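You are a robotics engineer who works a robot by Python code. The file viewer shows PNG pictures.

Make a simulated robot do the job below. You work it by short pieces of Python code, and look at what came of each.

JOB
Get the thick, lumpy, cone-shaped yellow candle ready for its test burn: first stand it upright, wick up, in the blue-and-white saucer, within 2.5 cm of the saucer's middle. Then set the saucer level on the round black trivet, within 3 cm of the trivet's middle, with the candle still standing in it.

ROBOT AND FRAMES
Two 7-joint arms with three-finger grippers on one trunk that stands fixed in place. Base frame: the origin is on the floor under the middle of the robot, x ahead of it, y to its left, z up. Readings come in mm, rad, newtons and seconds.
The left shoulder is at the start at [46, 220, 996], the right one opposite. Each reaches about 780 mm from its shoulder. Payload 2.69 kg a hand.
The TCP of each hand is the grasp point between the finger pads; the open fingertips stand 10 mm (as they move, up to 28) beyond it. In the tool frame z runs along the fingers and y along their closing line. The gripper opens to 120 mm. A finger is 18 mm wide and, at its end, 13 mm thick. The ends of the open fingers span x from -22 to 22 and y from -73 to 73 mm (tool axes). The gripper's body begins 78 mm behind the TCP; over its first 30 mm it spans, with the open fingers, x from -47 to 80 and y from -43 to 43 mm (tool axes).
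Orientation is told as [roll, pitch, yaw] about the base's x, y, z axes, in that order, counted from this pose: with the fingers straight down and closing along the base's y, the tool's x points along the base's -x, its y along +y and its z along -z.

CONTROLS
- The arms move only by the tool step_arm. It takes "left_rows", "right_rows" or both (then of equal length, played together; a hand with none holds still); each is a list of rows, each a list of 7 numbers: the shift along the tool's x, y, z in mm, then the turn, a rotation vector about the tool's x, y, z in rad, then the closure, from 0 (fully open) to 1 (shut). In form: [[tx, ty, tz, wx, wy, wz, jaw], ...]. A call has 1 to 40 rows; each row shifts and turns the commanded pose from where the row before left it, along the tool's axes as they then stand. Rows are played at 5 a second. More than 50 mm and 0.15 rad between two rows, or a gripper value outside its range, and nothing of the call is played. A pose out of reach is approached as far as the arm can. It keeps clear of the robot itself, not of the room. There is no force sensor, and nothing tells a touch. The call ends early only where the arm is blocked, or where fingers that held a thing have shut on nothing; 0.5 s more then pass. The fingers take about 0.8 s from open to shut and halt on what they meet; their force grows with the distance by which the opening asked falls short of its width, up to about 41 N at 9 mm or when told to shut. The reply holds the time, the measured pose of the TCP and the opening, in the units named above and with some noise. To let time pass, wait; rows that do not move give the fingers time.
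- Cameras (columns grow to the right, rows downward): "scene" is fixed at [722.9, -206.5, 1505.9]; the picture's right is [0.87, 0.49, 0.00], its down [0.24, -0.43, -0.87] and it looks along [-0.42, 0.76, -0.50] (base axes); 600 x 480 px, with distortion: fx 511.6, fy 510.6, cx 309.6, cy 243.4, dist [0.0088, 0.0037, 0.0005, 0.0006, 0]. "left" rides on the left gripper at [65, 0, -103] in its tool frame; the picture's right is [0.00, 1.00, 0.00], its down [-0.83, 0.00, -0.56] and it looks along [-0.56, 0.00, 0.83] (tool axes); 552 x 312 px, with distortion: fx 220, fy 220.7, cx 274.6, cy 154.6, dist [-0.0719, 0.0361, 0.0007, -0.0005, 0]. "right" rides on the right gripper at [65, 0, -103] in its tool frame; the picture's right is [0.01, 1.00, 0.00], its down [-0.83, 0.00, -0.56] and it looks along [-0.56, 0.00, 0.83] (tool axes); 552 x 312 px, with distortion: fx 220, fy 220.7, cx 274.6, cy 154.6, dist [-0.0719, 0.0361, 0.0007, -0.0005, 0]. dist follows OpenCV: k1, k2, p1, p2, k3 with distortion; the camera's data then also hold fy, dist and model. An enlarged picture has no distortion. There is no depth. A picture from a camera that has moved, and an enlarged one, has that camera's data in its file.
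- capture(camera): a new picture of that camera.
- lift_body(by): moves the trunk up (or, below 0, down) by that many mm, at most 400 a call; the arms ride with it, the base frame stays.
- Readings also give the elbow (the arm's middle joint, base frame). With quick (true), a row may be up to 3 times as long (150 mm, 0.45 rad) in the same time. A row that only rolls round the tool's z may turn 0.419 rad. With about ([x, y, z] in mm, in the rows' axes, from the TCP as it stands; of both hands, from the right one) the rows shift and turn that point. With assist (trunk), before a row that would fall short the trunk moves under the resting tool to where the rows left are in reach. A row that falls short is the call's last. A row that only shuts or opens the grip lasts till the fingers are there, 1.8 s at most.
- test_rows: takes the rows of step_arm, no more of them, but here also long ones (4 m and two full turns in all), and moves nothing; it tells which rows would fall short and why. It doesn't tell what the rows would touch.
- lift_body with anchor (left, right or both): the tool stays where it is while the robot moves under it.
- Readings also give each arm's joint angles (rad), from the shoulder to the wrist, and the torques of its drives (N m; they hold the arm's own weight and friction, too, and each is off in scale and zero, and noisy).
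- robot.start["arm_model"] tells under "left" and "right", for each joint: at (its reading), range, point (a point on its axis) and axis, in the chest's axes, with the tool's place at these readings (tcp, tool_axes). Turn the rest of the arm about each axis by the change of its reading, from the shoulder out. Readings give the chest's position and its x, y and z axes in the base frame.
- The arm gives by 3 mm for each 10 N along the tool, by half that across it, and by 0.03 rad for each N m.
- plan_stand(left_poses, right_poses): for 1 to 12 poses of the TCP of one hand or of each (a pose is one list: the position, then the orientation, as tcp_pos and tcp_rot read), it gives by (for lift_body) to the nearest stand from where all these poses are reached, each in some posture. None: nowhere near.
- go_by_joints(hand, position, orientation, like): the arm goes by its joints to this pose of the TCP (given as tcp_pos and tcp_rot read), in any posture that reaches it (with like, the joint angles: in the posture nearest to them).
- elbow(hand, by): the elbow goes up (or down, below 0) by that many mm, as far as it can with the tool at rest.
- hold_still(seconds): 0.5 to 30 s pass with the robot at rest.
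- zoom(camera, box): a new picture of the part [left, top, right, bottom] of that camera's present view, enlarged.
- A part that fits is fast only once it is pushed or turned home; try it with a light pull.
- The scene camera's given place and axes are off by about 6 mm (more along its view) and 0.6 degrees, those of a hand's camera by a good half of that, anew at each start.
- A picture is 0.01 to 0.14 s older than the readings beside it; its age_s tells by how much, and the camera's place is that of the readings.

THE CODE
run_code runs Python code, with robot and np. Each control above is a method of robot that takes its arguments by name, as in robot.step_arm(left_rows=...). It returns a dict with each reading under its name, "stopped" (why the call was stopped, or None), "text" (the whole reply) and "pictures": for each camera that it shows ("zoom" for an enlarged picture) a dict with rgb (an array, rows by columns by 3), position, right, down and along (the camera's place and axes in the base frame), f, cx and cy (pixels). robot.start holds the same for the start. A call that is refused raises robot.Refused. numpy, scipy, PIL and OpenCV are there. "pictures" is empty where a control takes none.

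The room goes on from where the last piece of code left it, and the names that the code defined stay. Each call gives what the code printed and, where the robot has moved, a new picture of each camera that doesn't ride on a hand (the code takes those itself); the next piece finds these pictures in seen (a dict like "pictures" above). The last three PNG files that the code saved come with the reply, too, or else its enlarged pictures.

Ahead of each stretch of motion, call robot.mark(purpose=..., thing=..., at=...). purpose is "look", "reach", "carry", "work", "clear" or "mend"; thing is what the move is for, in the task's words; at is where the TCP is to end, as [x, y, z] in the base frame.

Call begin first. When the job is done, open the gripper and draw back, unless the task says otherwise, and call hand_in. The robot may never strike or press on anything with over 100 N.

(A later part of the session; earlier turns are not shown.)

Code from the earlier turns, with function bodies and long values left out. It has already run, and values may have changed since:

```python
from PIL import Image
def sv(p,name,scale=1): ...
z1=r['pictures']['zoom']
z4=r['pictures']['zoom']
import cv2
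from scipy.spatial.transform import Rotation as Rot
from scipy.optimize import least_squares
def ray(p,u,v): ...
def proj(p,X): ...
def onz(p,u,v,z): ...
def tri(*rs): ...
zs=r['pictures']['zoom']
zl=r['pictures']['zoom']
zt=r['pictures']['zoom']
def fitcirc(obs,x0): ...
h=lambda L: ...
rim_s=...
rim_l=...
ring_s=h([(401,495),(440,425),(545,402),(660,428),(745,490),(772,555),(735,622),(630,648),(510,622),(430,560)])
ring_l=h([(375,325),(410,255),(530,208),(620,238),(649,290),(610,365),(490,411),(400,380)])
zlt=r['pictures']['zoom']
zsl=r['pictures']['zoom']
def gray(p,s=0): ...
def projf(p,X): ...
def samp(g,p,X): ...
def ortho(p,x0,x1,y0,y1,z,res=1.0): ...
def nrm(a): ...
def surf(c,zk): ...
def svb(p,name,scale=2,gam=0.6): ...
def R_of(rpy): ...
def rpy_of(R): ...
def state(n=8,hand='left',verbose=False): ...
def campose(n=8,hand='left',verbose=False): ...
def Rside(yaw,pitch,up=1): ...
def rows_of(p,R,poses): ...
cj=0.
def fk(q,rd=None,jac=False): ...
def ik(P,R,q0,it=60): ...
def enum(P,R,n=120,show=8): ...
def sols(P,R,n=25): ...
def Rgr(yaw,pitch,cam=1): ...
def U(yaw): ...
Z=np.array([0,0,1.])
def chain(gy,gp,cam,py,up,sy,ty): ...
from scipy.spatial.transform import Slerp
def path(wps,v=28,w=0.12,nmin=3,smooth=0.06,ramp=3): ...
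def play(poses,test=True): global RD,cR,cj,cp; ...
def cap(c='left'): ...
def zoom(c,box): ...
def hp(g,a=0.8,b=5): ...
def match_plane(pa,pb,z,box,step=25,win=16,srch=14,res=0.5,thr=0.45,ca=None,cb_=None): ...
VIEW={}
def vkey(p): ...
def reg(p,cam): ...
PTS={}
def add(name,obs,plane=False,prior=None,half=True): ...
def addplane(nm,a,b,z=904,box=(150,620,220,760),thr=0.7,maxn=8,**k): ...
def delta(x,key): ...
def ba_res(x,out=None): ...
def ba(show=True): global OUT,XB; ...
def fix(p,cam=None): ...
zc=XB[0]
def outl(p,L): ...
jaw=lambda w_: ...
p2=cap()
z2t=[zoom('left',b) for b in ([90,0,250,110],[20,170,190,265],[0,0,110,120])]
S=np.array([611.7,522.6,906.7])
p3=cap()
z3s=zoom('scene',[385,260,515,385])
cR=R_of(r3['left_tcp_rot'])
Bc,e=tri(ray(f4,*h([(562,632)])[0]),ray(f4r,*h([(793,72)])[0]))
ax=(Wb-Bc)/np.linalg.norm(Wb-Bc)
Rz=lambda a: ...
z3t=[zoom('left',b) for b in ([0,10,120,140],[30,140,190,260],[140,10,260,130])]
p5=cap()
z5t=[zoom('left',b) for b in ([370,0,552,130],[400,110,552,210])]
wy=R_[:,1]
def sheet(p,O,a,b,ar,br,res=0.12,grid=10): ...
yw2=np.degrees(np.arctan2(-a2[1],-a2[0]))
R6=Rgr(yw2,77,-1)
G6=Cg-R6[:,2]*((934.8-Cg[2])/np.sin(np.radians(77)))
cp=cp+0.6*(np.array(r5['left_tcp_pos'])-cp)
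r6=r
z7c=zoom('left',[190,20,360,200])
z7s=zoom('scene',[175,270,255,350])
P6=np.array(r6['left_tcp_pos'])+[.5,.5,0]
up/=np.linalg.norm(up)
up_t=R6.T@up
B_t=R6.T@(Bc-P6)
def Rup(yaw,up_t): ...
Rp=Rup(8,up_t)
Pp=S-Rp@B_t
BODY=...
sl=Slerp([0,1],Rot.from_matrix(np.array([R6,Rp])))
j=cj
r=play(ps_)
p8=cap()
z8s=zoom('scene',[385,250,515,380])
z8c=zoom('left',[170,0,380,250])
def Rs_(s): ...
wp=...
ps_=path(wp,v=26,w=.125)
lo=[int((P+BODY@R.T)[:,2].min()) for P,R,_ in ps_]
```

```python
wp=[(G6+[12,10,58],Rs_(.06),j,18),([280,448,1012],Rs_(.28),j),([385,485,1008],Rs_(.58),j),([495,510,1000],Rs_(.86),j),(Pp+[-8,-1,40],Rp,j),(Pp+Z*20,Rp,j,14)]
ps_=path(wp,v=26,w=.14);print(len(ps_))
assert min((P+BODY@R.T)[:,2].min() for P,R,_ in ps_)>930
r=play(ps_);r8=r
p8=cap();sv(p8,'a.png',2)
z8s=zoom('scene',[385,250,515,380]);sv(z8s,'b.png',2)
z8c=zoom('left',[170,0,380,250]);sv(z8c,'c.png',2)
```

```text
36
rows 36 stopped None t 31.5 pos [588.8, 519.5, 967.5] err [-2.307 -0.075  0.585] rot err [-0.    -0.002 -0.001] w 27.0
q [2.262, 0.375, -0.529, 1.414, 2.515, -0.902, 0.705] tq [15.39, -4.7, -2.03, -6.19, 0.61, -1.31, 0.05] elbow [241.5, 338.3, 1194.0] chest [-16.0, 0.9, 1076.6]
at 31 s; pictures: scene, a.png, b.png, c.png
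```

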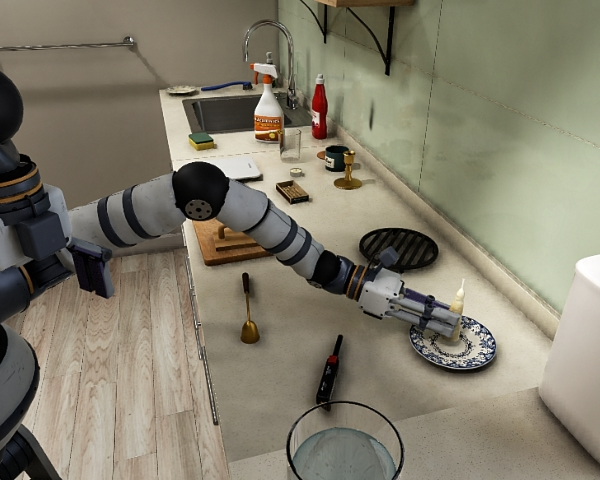

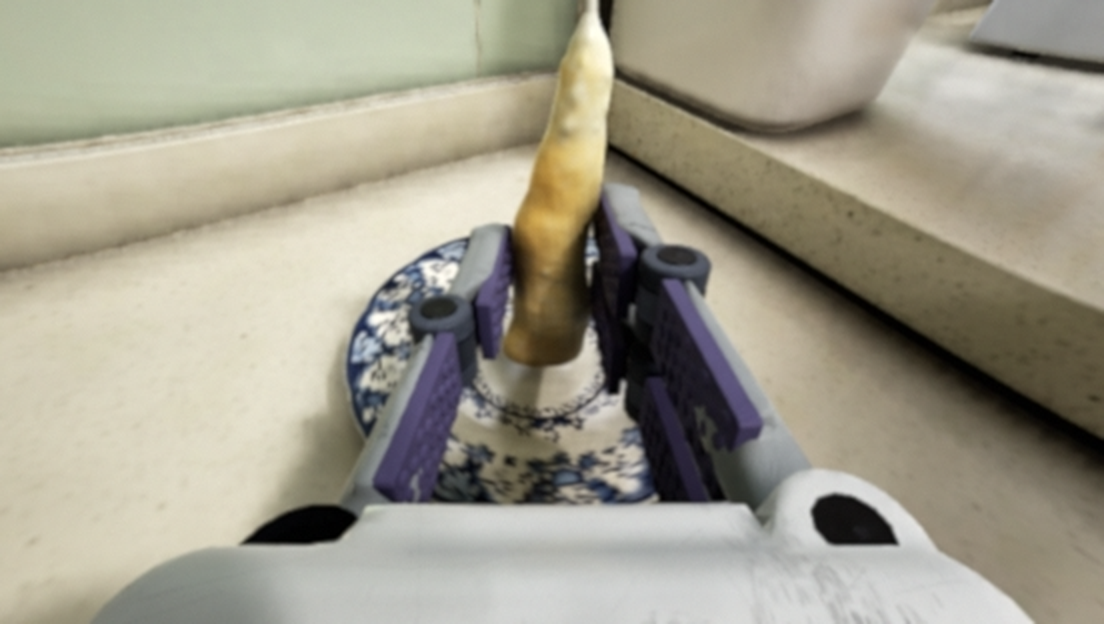

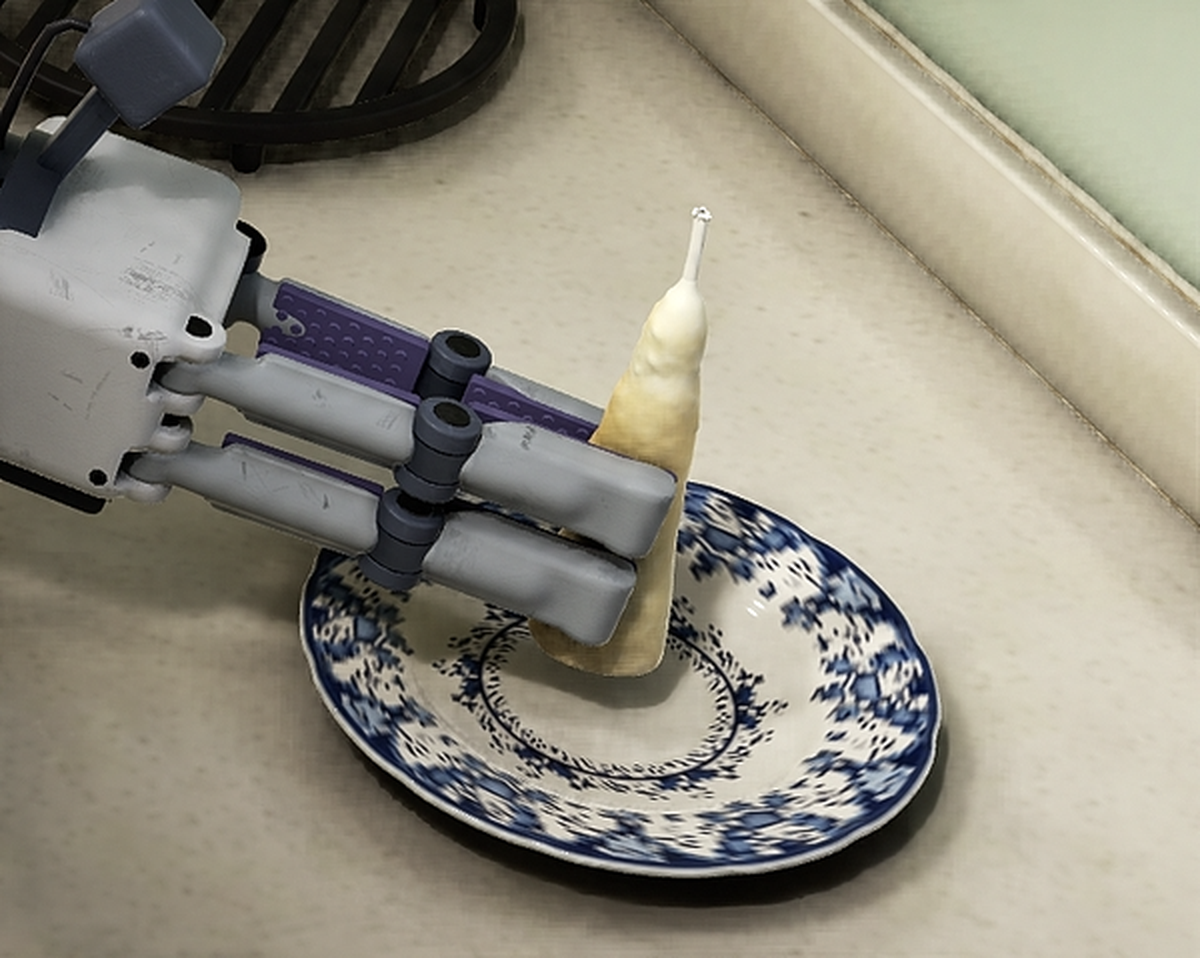

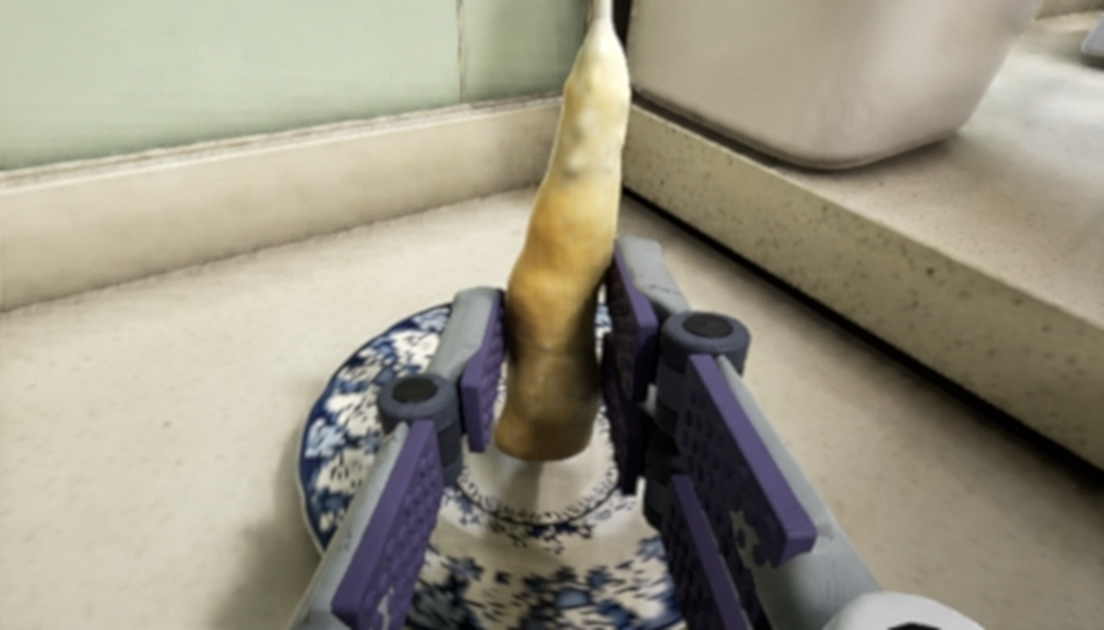

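```python
z8t=[zoom('left',b) for b in ([20,130,180,270],[140,80,260,160],[350,130,500,260])]
z8r=zoom('left',[215,160,335,255])
for p in (p2,p3,p5,p8): reg(p,1)
def addobs(name,p,u,v):
    o,d=ray(p,u/2-.25,v/2-.25);PTS[name]['obs'].append((vkey(p),o,d,Rot.from_matrix(np.c_[p['right'],p['down'],p['along']]).as_matrix()));PTS[name].pop('w',None)
addobs('fl0',z8c,572,600)
def ap(nm,a,b,box=(250,780,220,760),**k):
    M=addplane('p_'+nm+'_',a,b,z=zc,box=box,ca=fix(a),cb_=fix(b),maxn=5,srch=6,step=20,win=12,**k)
    print(nm,[(m[0][:2].round().tolist(),m[1][:2].round(1).tolist()) for m in M])
ap('8a',z3s,z8t[0]);ap('8b',z3s,z8t[1]);ap('8c',z3s,z8t[2]);ap('8d',zlt,z8t[0]);ap('3a',z3s,z3t[1]);ap('3b',zlt,z3t[1]);ap('3c',zsl,z3t[2]);ap('2a',z1,z2t[0]);ap('2b',z4,z2t[1]);ap('5a',z4,z5t[0])
ba();zc=XB[0]
W8=tri(ray(fix(z8s),*h([(690,280)])[0]),ray(fix(z8c),*h([(603,20)])[0]));B8=np.array(r8['left_tcp_pos'])+Rp@B_t;print(W8,B8,W8[0]-B8)
print(fitcirc([(fix(zs),ring_s),(fix(zl),ring_l)],[605,520,915,30]),fitcirc([(fix(zs),rim_s),(fix(zl),rim_l)],[605,520,925,75]))
sv(z8r,'a.png',2)
```

```text
8a [([608.0, 742.0], [4.6, 5.3]), ([588.0, 702.0], [4.2, 4.9]), ([548.0, 662.0], [3.8, 4.3]), ([548.0, 642.0], [3.9, 4.1]), ([548.0, 622.0], [3.8, 3.9])]
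8b [([668.0, 662.0], [5.0, 4.6]), ([648.0, 642.0], [4.7, 4.5]), ([688.0, 642.0], [5.3, 4.6]), ([688.0, 622.0], [5.3, 4.4]), ([708.0, 602.0], [5.6, 4.3])]
8c []
8d []
3a [([448.0, 622.0], [1.5, -0.3]), ([468.0, 602.0], [1.7, -0.0]), ([488.0, 582.0], [1.7, 0.1]), ([508.0, 582.0], [1.7, 0.1]), ([488.0, 562.0], [1.7, 0.0])]
3b [([408.0, 582.0], [1.7, -0.1]), ([468.0, 562.0], [1.7, 0.0]), ([448.0, 542.0], [1.6, 0.1]), ([428.0, 522.0], [1.6, -0.1]), ([428.0, 502.0], [1.7, -0.1])]
3c [([488.0, 462.0], [1.3, 0.1]), ([508.0, 382.0], [1.2, -0.0]), ([528.0, 362.0], [1.3, 0.1]), ([408.0, 322.0], [1.3, 0.0]), ([428.0, 282.0], [1.3, 0.1])]
2a [([348.0, 342.0], [1.1, -1.0])]
2b []
5a [([288.0, 482.0], [-0.1, 0.3]), ([288.0, 462.0], [-0.1, 0.6])]
counter 899.6249406691522 +- 0.7694546520395086
0 [-0.057 -7.686  1.254 -9.189 12.617  1.031]
1 [-1.043  0.691 -2.65  -1.266 -0.286 -2.007]
2 [ 0.415  2.375  4.847 -1.001 -0.969 -0.724]
red [456.2 370.9 926.6] 1.8
low [471.8 315.2 924.2] 0.5
lock [464.2 343.8 925.2] 0.2
wick [ 227.7  352.  1021.9] 0.1
wickb [ 228.4  354.1 1005.1] 0.1
bell [287.  378.6 935.4] 0.4
fl0 [559.  506.  916.9] 0.7
fl1 [570.4 562.5 917.4] 0.9
fl2 [626.2 580.7 917.2] 1.7
fl3 [669.2 542.6 917.2] 0.5
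fl4 [657.8 485.9 917.2] 0.3
fl5 [602.2 467.4 916.7] 0.1
ft0 [ 342.1  466.6 1135.4] 0.6
ft1 [ 359.8  466.5 1135.7] 1.1
ft2 [ 368.2  466.5 1135.5] 0.7
ft3 [ 386.1  466.4 1136. ] 1.5
th0 [ 355.3  345.3 1135.3] 0.4
th1 [ 373.1  345.4 1135.6] 1.0
(array([ 615.995,  519.623, 1030.622]), [0.5, 0.5]) [609.393 522.525 927.285] [  6.602  -2.902 103.337]
(array([614.375, 524.504, 906.298,  29.977]), np.float64(0.3387505990360133)) (array([614.166, 524.654, 918.528,  74.125]), np.float64(0.4893185356748847))
at 31 s; pictures: a.png
```

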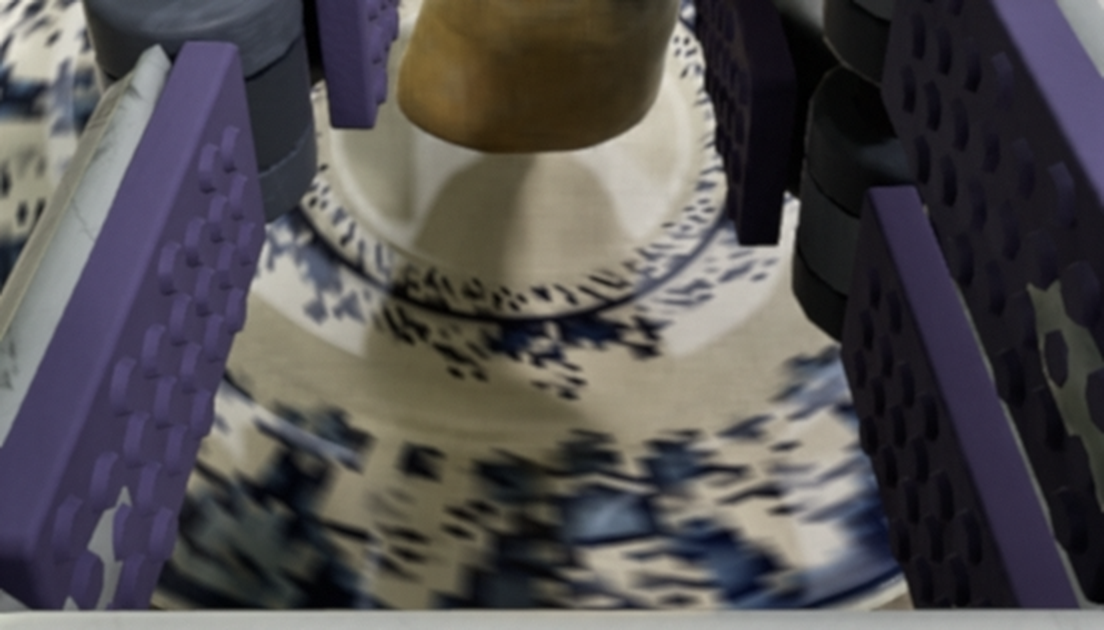

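```python
for k,(cam,i) in VIEW.items(): print(cam,k,(XB[19+6*i:25+6*i]).round(1))
dP=np.array([613.2,524.3,905.0])-B8;print(dP)
P9=cp+dP
robot.mark(purpose='carry',thing='thick cone-shaped yellow candle',at=P9.tolist())
r=play(path([(P9+Z*6,Rp,cj,7),(P9,Rp,cj,3.5)],ramp=1.5));r9=r
z9r=zoom('left',[215,160,335,255]);sv(z9r,'a.png',2)
z9s=zoom('scene',[410,300,490,375]);sv(z9s,'b.png',2)
z9w=zoom('scene',[300,240,450,360]);sv(z9w,'c.png',2)
```

```text
0 (np.float64(722.9), np.float64(-206.5), np.float64(1505.9)) [-0. -0. -0.  0.  0. -0.]
1 (np.float64(299.5), np.float64(406.1), np.float64(1248.8)) [-0.  -0.6 -0.6  0.   0.4  2.3]
2 (np.float64(214.3), np.float64(38.9), np.float64(1209.9)) [ 0.   0.1  0.1 -0.1 -0.1 -0. ]
1 (np.float64(167.8), np.float64(439.2), np.float64(1131.6)) [-0.5 -0.5  0.6  0.7 -0.4 -0.5]
2 (np.float64(213.3), np.float64(38.3), np.float64(1279.1)) [ 0.  0.  0.  0. -0. -0.]
1 (np.float64(153.6), np.float64(483.6), np.float64(1064.9)) [-0.3 -0.3  0.   0.2 -0.2 -0.2]
1 (np.float64(148.5), np.float64(469.0), np.float64(1021.7)) [ 0. -0. -0. -0. -0. -0.]
1 (np.float64(207.0), np.float64(385.8), np.float64(1066.8)) [ 0.   0.2  0.1 -0.2  0.1 -0.1]
1 (np.float64(266.8), np.float64(428.3), np.float64(1135.4)) [-0.  0. -0. -0. -0.  0.]
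1 (np.float64(500.2), np.float64(512.0), np.float64(1051.1)) [ 0.6  1.3  0.2 -1.1  0.3 -0.7]
1 (np.float64(266.5), np.float64(428.3), np.float64(1135.2)) [ 0.1  0.  -0.4  0.2 -0.2 -0.2]
[  3.807   1.775 -22.285]
rows 6 stopped None t 32.8 pos [595.5, 521.1, 947.6] err [ 0.585 -0.251  2.97 ] rot err [ 0.003 -0.008 -0.001] w 27.0
q [2.19, 0.398, -0.497, 1.356, 2.539, -0.911, 0.686] tq [12.09, -3.83, -1.26, -4.7, 0.19, -0.63, 0.0] elbow [246.8, 342.8, 1173.5] chest [-16.5, 0.7, 1076.7]
at 33 s; pictures: scene, a.png, b.png, c.png
```

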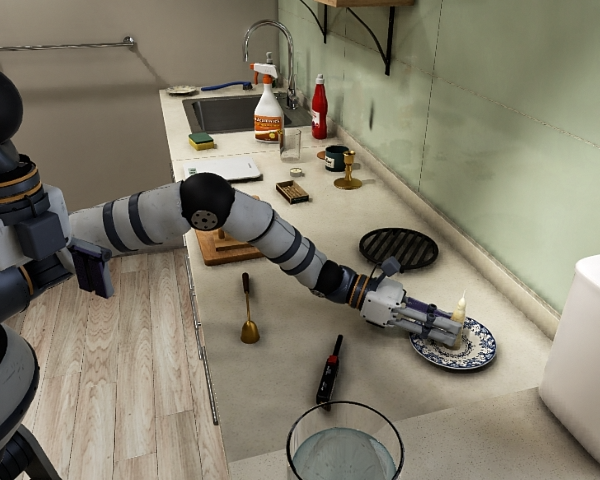

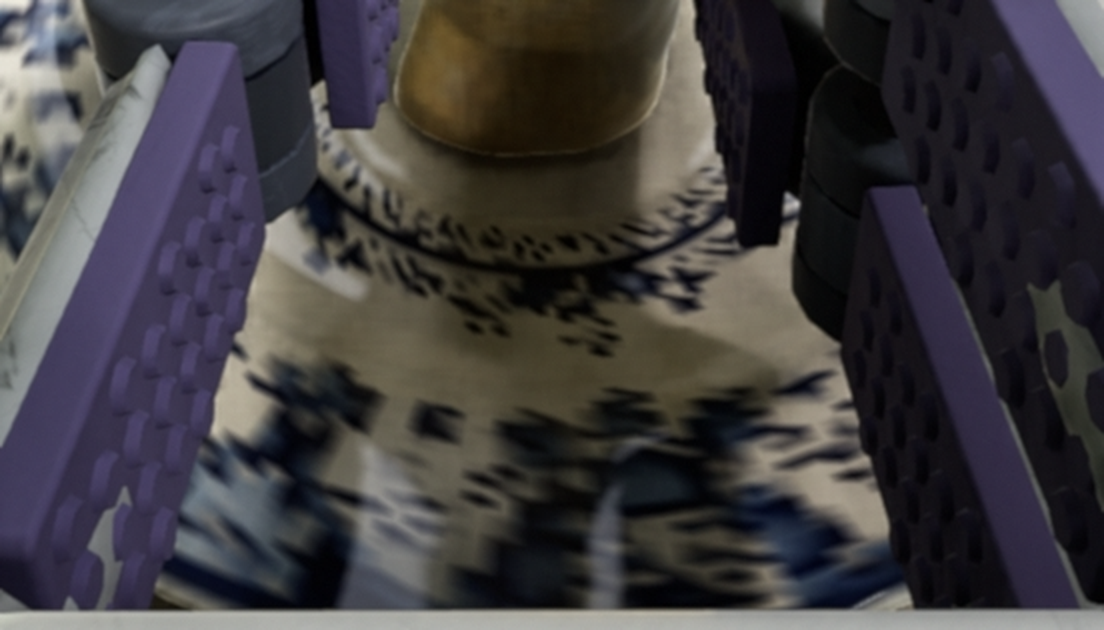

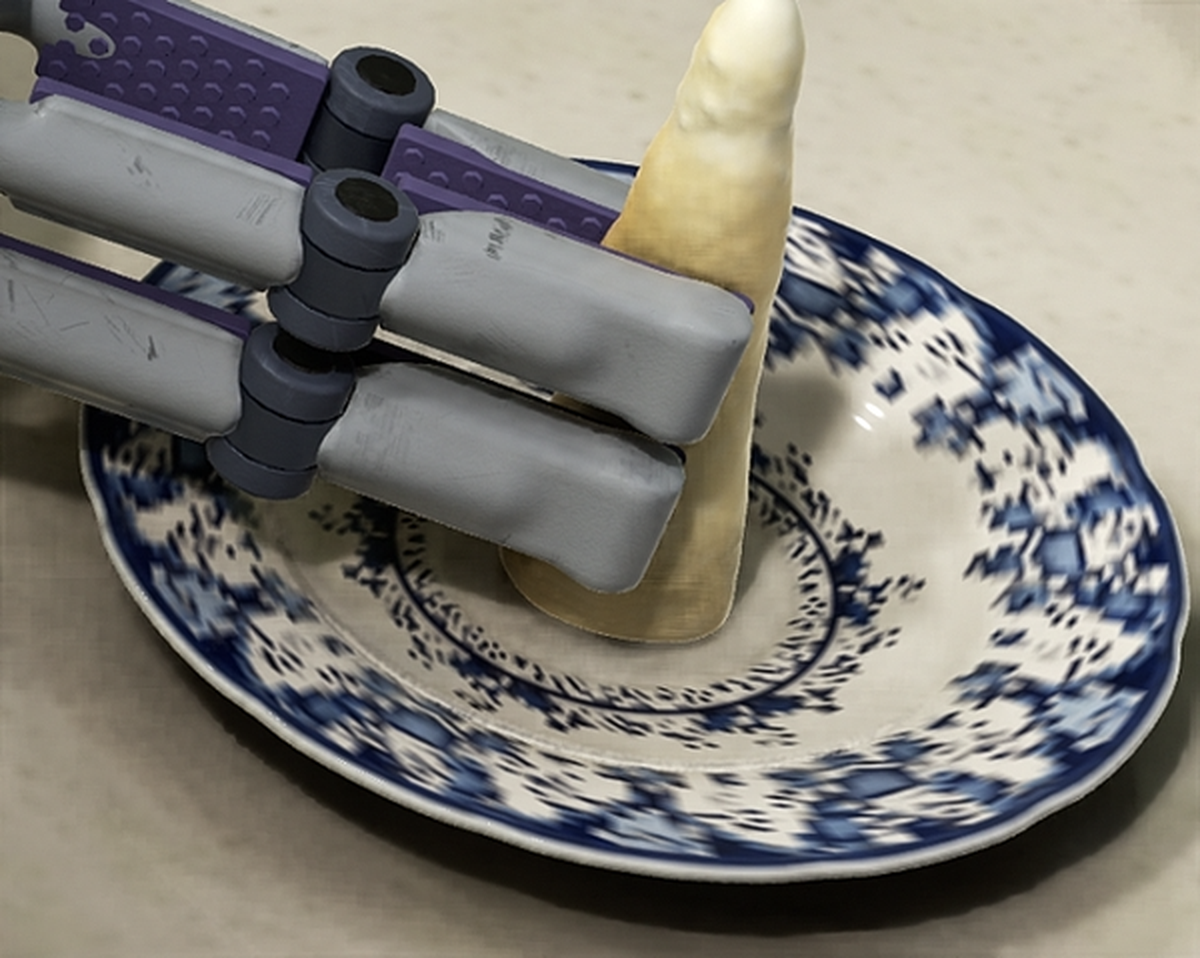

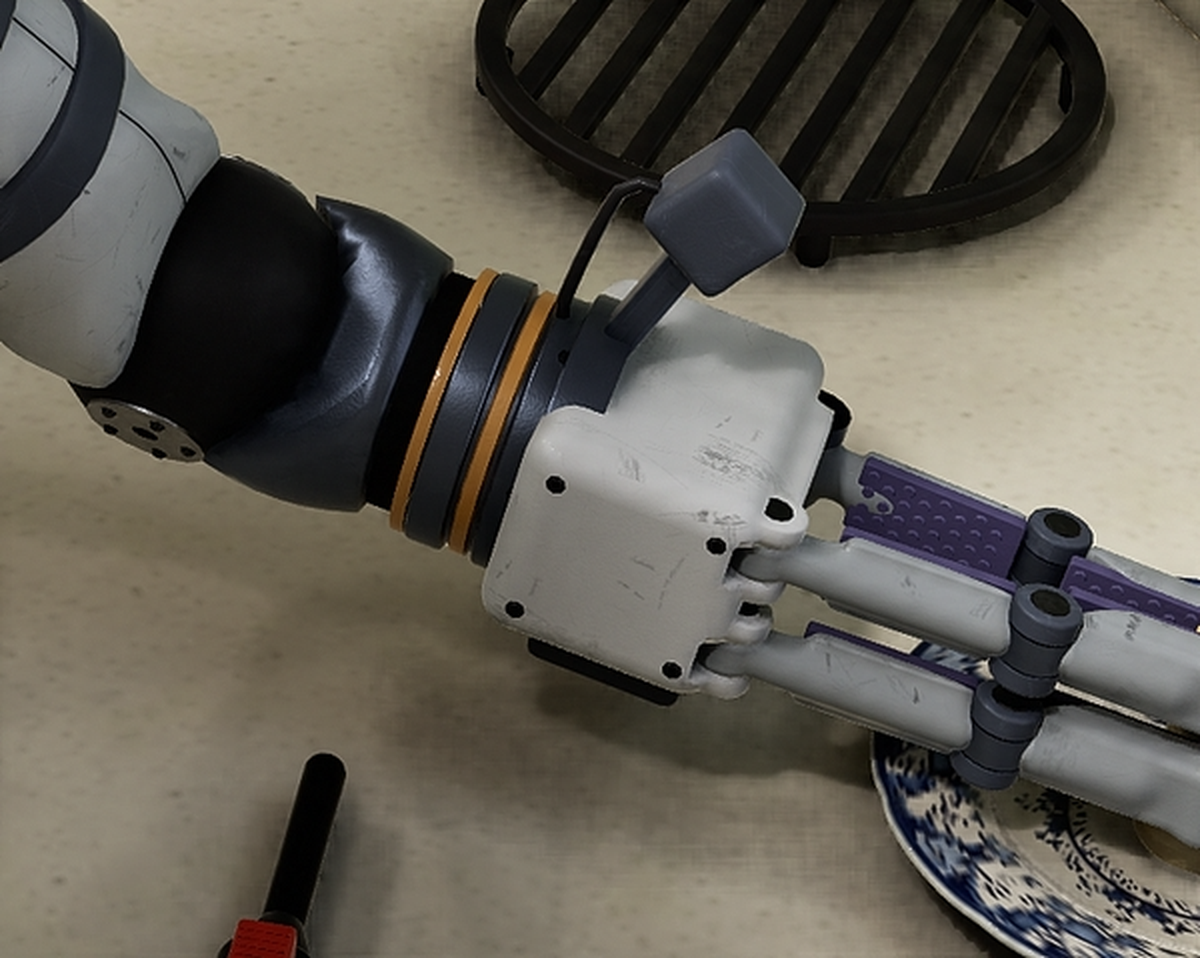

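```python
ft=fix(zt);flt=fix(zlt)
# inner top edge of the ring: near side is seen as an outline in both views
in_s=h([(186,460),(222,512),(295,567),(390,609),(490,638),(610,655),(730,655),(865,628),(950,592),(1005,535)])
in_l=h([(642,440),(660,370),(710,295),(765,235),(850,172),(930,130),(1020,104),(1090,105),(648,495)])
print('inner',fitcirc([(ft,in_s),(flt,in_l)],[420,775,922,80]))
out_s=h([(140,375),(200,295),(350,232),(530,213),(750,240),(920,305),(1030,390),(1063,460)])
out_l=h([(830,571),(930,540),(1030,482),(1100,420)])
def res(x):
    o=[]
    for p,L,r_ in ((ft,in_s,x[3]),(flt,in_l,x[3]),(ft,out_s,x[4]),(flt,out_l,x[4])):
        for uv in L: P=onz(p,*uv,x[2]);o.append(np.hypot(P[0]-x[0],P[1]-x[1])-r_)
    return o
s=least_squares(res,[420,775,922,80,89]);print(s.x,s.fun.std());TV=s.x
print('foot',onz(ft,*h([(632,745)])[0],zc+1))
S=np.array([614.3,524.6,906.3])
prof=lambda r_:np.interp(r_,[0,30,35,40,45,50,55,60,70,75,77],[906.3,906.3,907,908.4,911.3,914.6,916.5,917.4,919.4,920,zc])
def hand_pts(w_):
    L=[]
    for sg,xs in ((1,(-22,0,22)),(-1,(-9,0,9))):
        for x in xs:
            for z,t in ((28,0),(28,8),(23,13),(10,13),(0,13),(10,0),(0,0),(-24,20),(-15,0)): L.append([x,sg*(w_/2+t),z])
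    B=[[x,y,z] for x in (-33,33) for y in (-43,43) for z in (-78,-140)]+[[-47,y,z] for y in (-28,28) for z in (-85,-130)]+[[82,y,z] for y in (-15,15) for z in (-95,-135)]
    return np.array(L),np.array(B)
def clear(P,R,j):
    L,B=hand_pts(120*(1-j));X=P+L@R.T;r_=np.hypot(*(X[:,:2]-S[:2]).T)
    return round((X[:,2]-prof(r_)).min(),1),round(r_.min(),1),round((P+B@R.T)[:,2].min()-zc,1)
def pinch(c,yaw,th,r_,z,w_):
    R=Rside(yaw,th,1);tip=np.array([c[0],c[1],z])-U(yaw)*r_
    return tip+R[:,1]*w_/2-R[:,2]*28,R
sy=12
Pa,Ra=pinch(S,sy,17,86,921,14)
sl=Slerp([0,1],Rot.from_matrix(np.array([Rp,Ra])))
cj_=cj;cj=jaw(48)
back=path([(P9-U(8)*36+Z*10,Rp,jaw(48),14),(P9-U(8)*70+Z*12,sl(.3).as_matrix(),jaw(30)),(Pa+Z*12,sl(.75).as_matrix(),jaw(14)),(Pa,Ra,jaw(14))],v=18,w=.14,ramp=2)
cj=cj_
ps_=[(P9+Z*1.5,Rp,jaw(31)),(P9+Z*1.5,Rp,jaw(48))]+[(P+Z*1.5*max(0,1-i/4),R,j) for i,(P,R,j) in enumerate(back)]
print([tuple(map(float,clear(*a))) for a in ps_])
plan=ps_+[(*pinch(S,sy,17,60,913.6,14),.9),(*pinch(S,sy,10,60,960,3),1),(*pinch(TV,35,10,60,960,3),1),(*pinch(TV,35,12,60,938,3),1),(*pinch(TV,35,12,100,942,14),1)]
print(robot.test_rows(left_rows=rows_of(cp,cR,plan))['text'])
```

```text
inner (array([421.917, 785.546, 917.549,  81.846]), np.float64(0.3138106214263032))
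[422.096 785.492 917.456  81.744  89.39 ] 0.46438325692720284
foot [458.724 708.268 900.625]
[(14.1, 15.2, 14.9), (14.2, 23.2, 14.9), (15.0, 22.8, 16.1), (15.8, 22.7, 19.2), (16.6, 26.8, 22.6), (16.7, 33.5, 23.4), (17.4, 39.8, 21.7), (13.4, 48.0, 21.3), (10.7, 55.4, 21.5), (10.7, 60.7, 22.1), (26.9, 66.5, 20.9), (24.8, 71.9, 19.4), (22.9, 76.2, 18.4), (21.4, 79.0, 18.2), (18.6, 80.0, 18.3), (14.7, 79.7, 18.1), (11.5, 79.6, 17.9), (10.4, 79.6, 17.9)]
every row is in reach
at 33 s; pictures: scene
```

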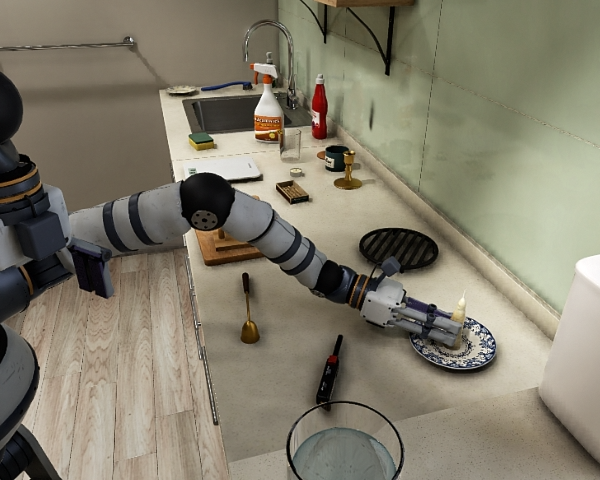

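```python
robot.mark(purpose='clear',thing='thick cone-shaped yellow candle',at=(P9-U(8)*36+Z*10).tolist())
r=play(ps_[:2]);r10=r
z10s=zoom('scene',[385,250,515,380]);sv(z10s,'a.png',2)
z10c=zoom('left',[170,0,380,250]);sv(z10c,'b.png',2)
```

```text
rows 2 stopped None t 33.8 pos [594.9, 522.4, 947.0] err [-0.015  1.049  0.87 ] rot err [-0.    -0.004 -0.001] w 48.1
q [2.196, 0.396, -0.499, 1.358, 2.532, -0.904, 0.693] tq [15.17, -4.36, -1.95, -6.34, 0.56, -1.21, 0.08] elbow [248.6, 347.0, 1175.2] chest [-16.1, 0.9, 1076.6]
at 34 s; pictures: scene, a.png, b.png
```

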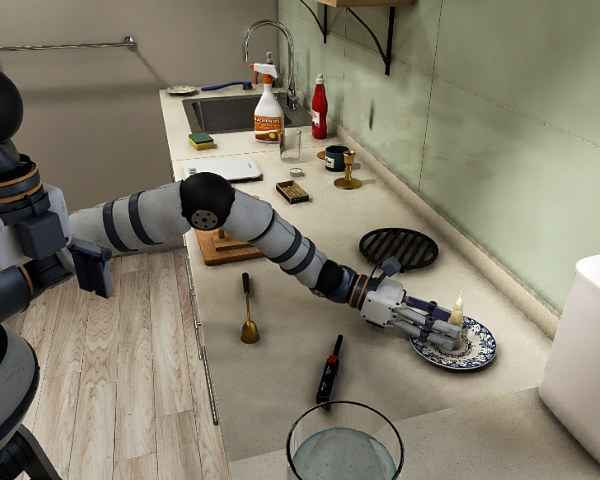

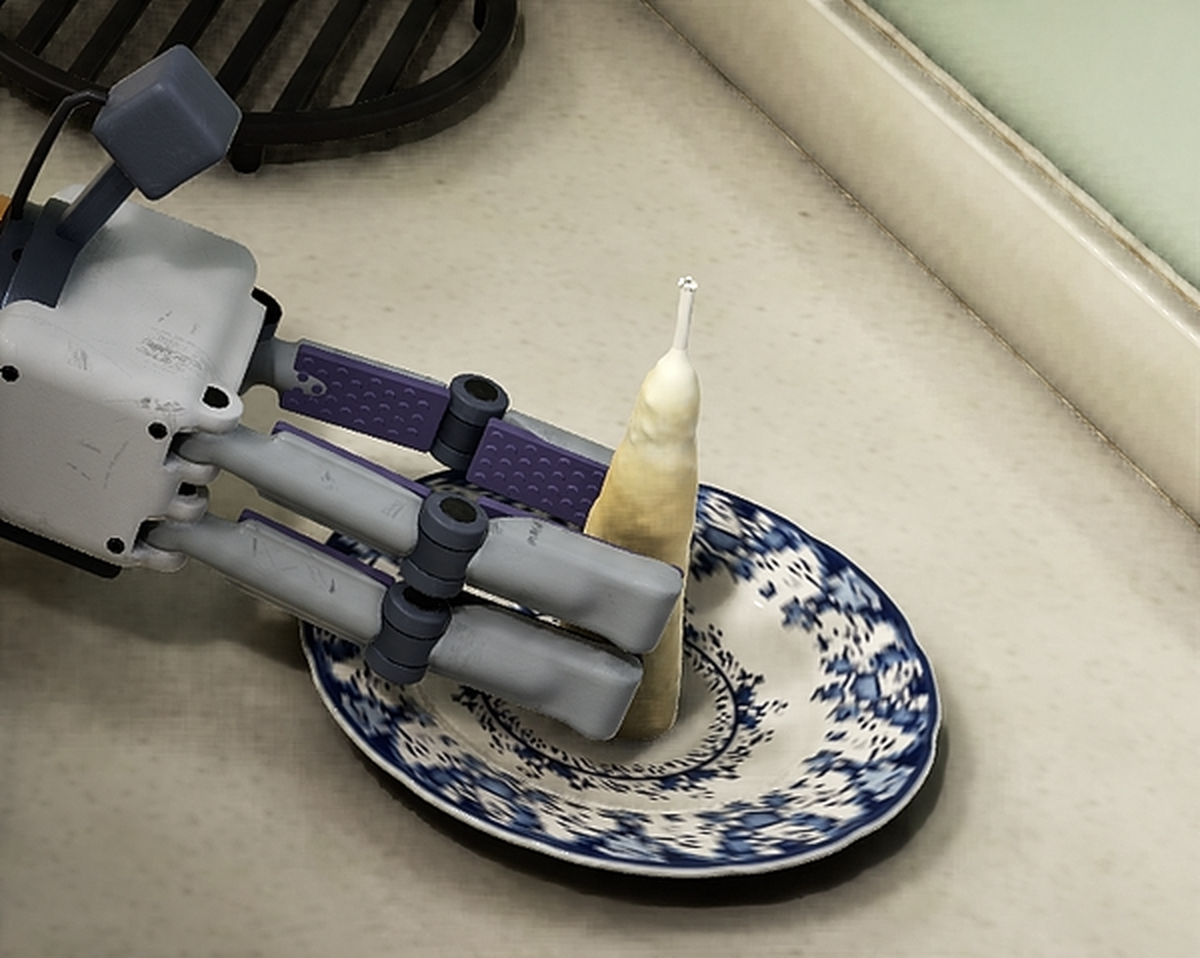

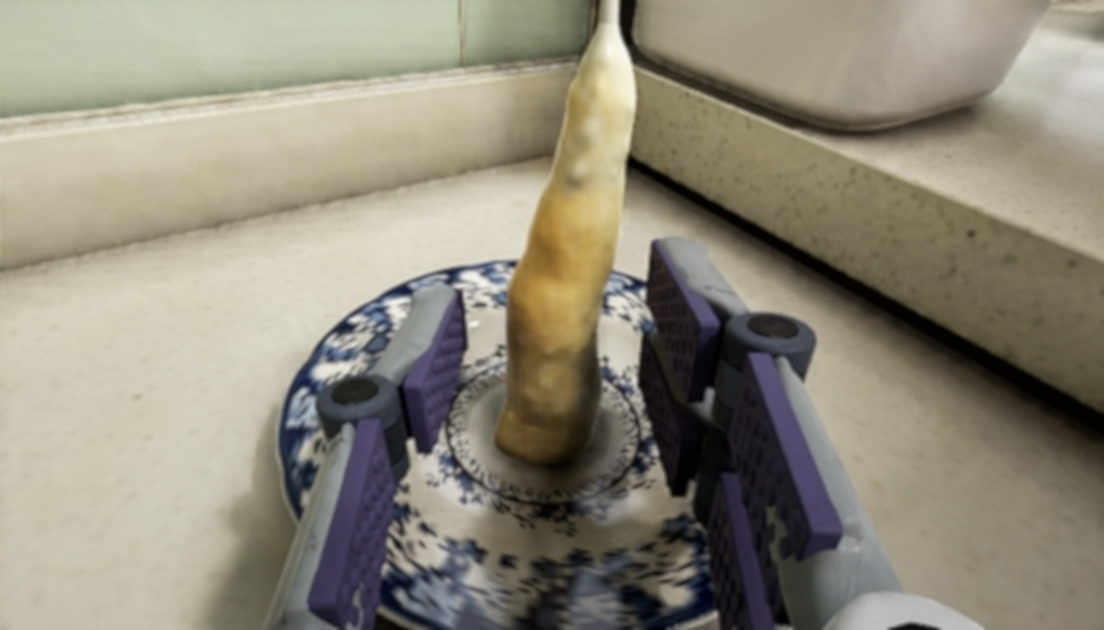

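```python
z10r=zoom('left',[170,100,380,255]);z10t=[zoom('left',b) for b in ([20,130,170,270],[140,70,260,140])]
robot.mark(purpose='reach',thing='blue-and-white saucer',at=pinch(S,sy,17,60,913.6,14)[0].tolist())
r=play(ps_[2:]);r11=r
p11=cap();sv(p11,'a.png',2)
z11s=zoom('scene',[360,290,460,375]);svb(z11s,'b.png',2,.8)
z11c=zoom('left',[205,50,335,165]);svb(z11c,'c.png',2,.7)
```

```text
rows 16 stopped None t 37.3 pos [504.4, 502.7, 937.1] err [-1.59   1.122  1.219] rot err [ 0.001 -0.001 -0.001] w 14.5
q [2.653, 0.792, -0.295, 1.831, 2.592, -0.73, 1.428] tq [11.19, -8.14, 3.11, -4.45, -0.32, -1.45, -0.02] elbow [140.7, 435.2, 1218.1] chest [-16.4, 1.0, 1076.7]
at 37 s; pictures: scene, a.png, b.png, c.png
```

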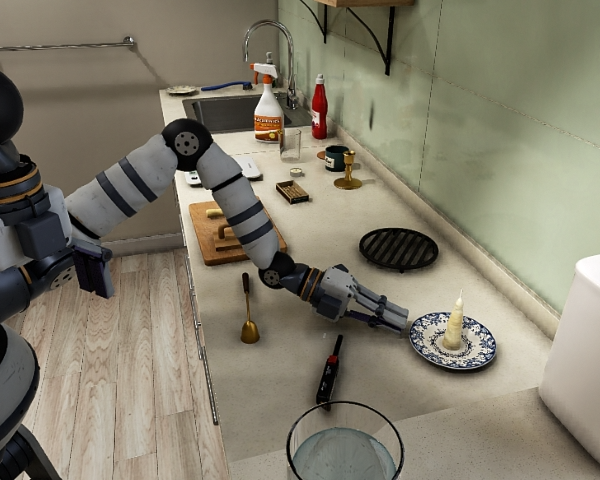

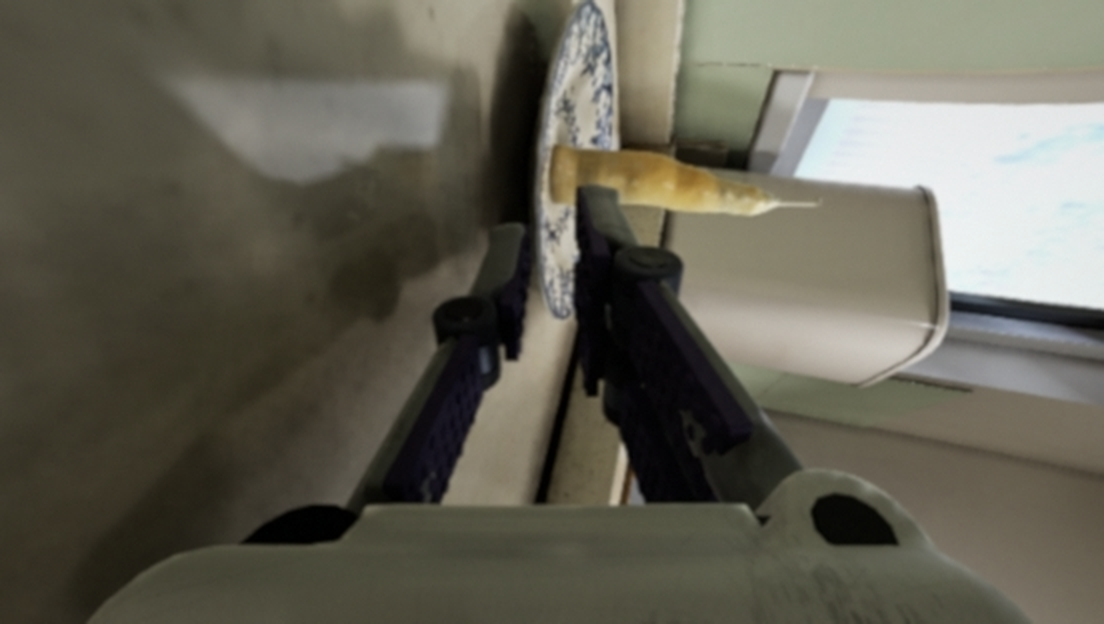

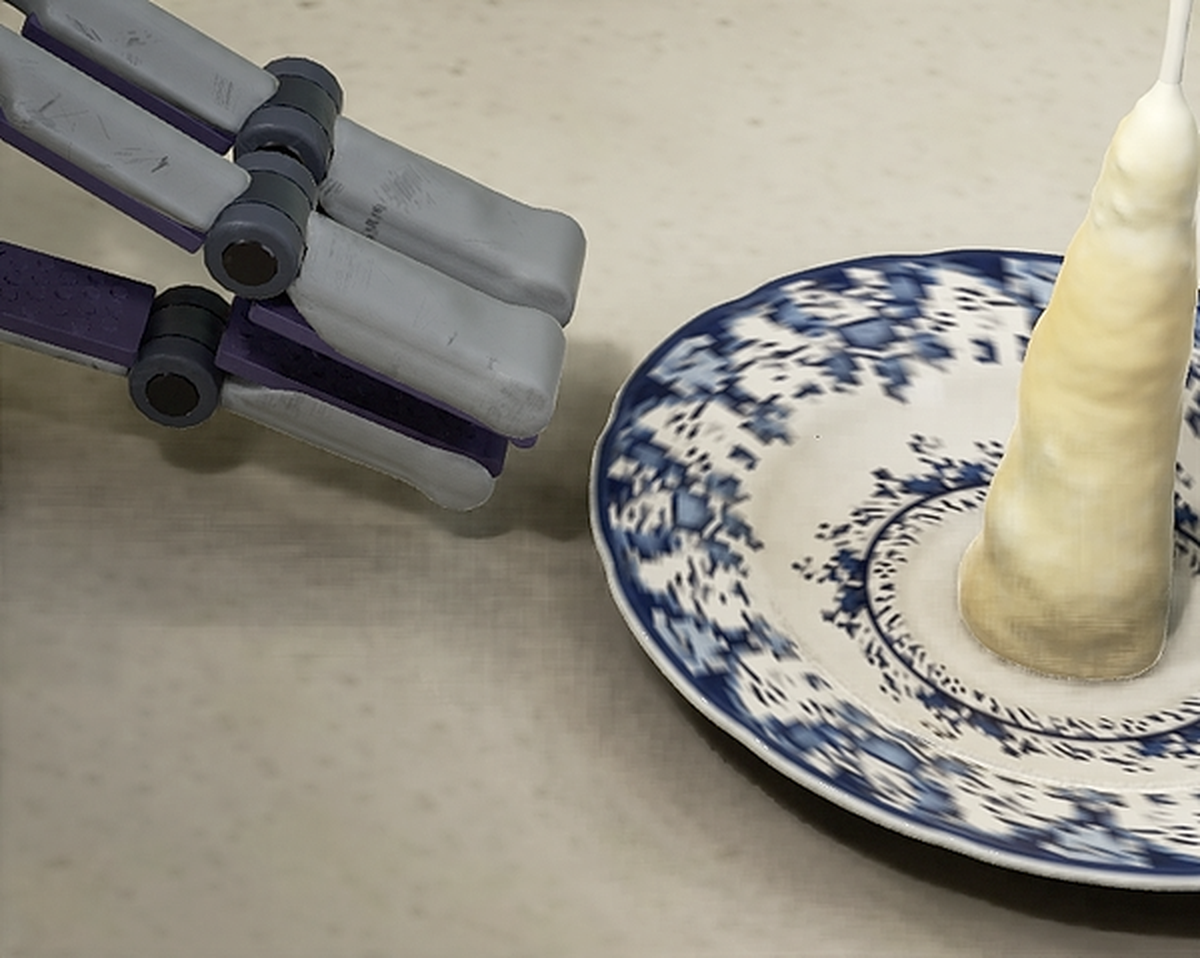

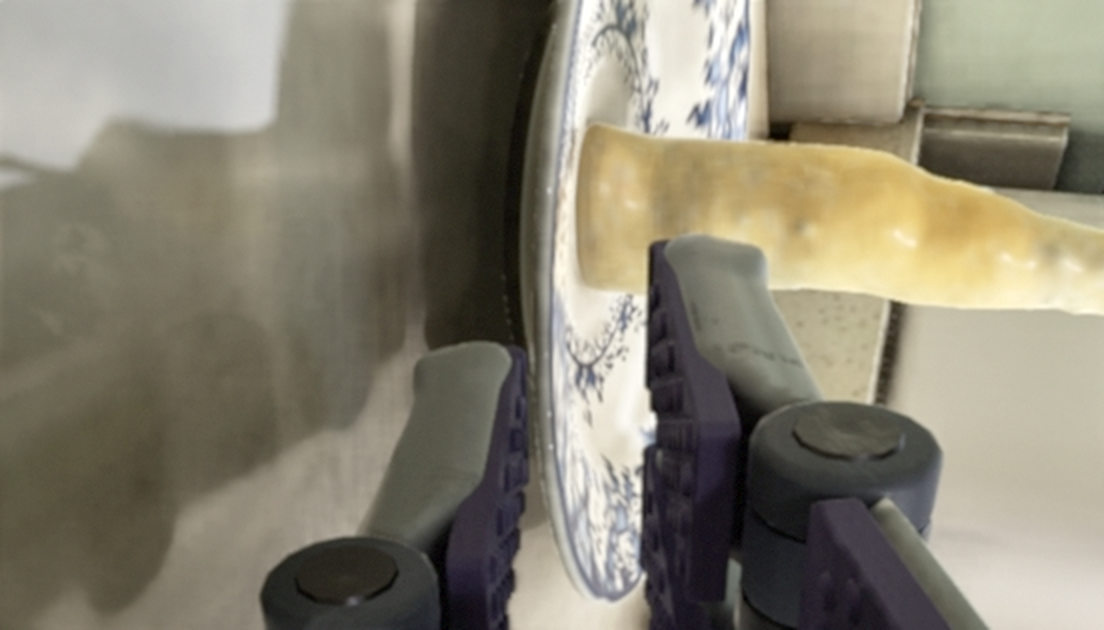

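```python
z11d=zoom('left',[240,60,300,130]);f11=fix(z11d)
def circ(c,r_,z,a0=0,a1=360,n=120):
    a=np.radians(np.linspace(a0,a1,n));return np.c_[c[0]+r_*np.cos(a),c[1]+r_*np.sin(a),np.full(n,z)]
def overlay(p,sets,name,sc=2,gam=.5):
    im=cv2.resize((255*(p['rgb']/255.)**gam).astype(np.uint8),None,fx=sc,fy=sc,interpolation=cv2.INTER_CUBIC)
    for X,col in sets:
        for u,v in (projf(p,np.array(X,float))+.5)*sc-.5:
            if abs(u)<5000 and abs(v)<5000: cv2.circle(im,(int(round(u)),int(round(v))),2,col,-1)
    Image.fromarray(im).save(name)
P11=np.array(r11['left_tcp_pos']);R11=R_of(r11['left_tcp_rot'])
fp=P11+np.array([[9,-7.25,28],[-9,-7.25,28],[9,-20.25,23],[22,7.25,28],[4,7.25,28],[22,20.25,23],[-22,7.25,28]])@R11.T
sets=[(circ(S,74,920),(255,0,0)),(circ(S,74,917,130,290,54),(0,255,0)),(circ(S,30,906.3),(0,255,255)),(circ(S,38,zc,130,290,40),(255,255,0)),(fp,(255,0,255))]
overlay(f11,sets,'a.png');overlay(fix(z11s),sets,'b.png',gam=.8);svb(z11d,'c.png',2,.45);print(fp)
```

```text
[[526.666 516.633 922.012]
 [530.397 499.024 921.994]
 [518.278 514.867 911.034]
 [528.109 530.213 935.895]
 [531.84  512.604 935.877]
 [527.14  529.994 949.788]
 [537.23  487.169 935.851]]
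at 37 s; pictures: a.png, b.png, c.png
```

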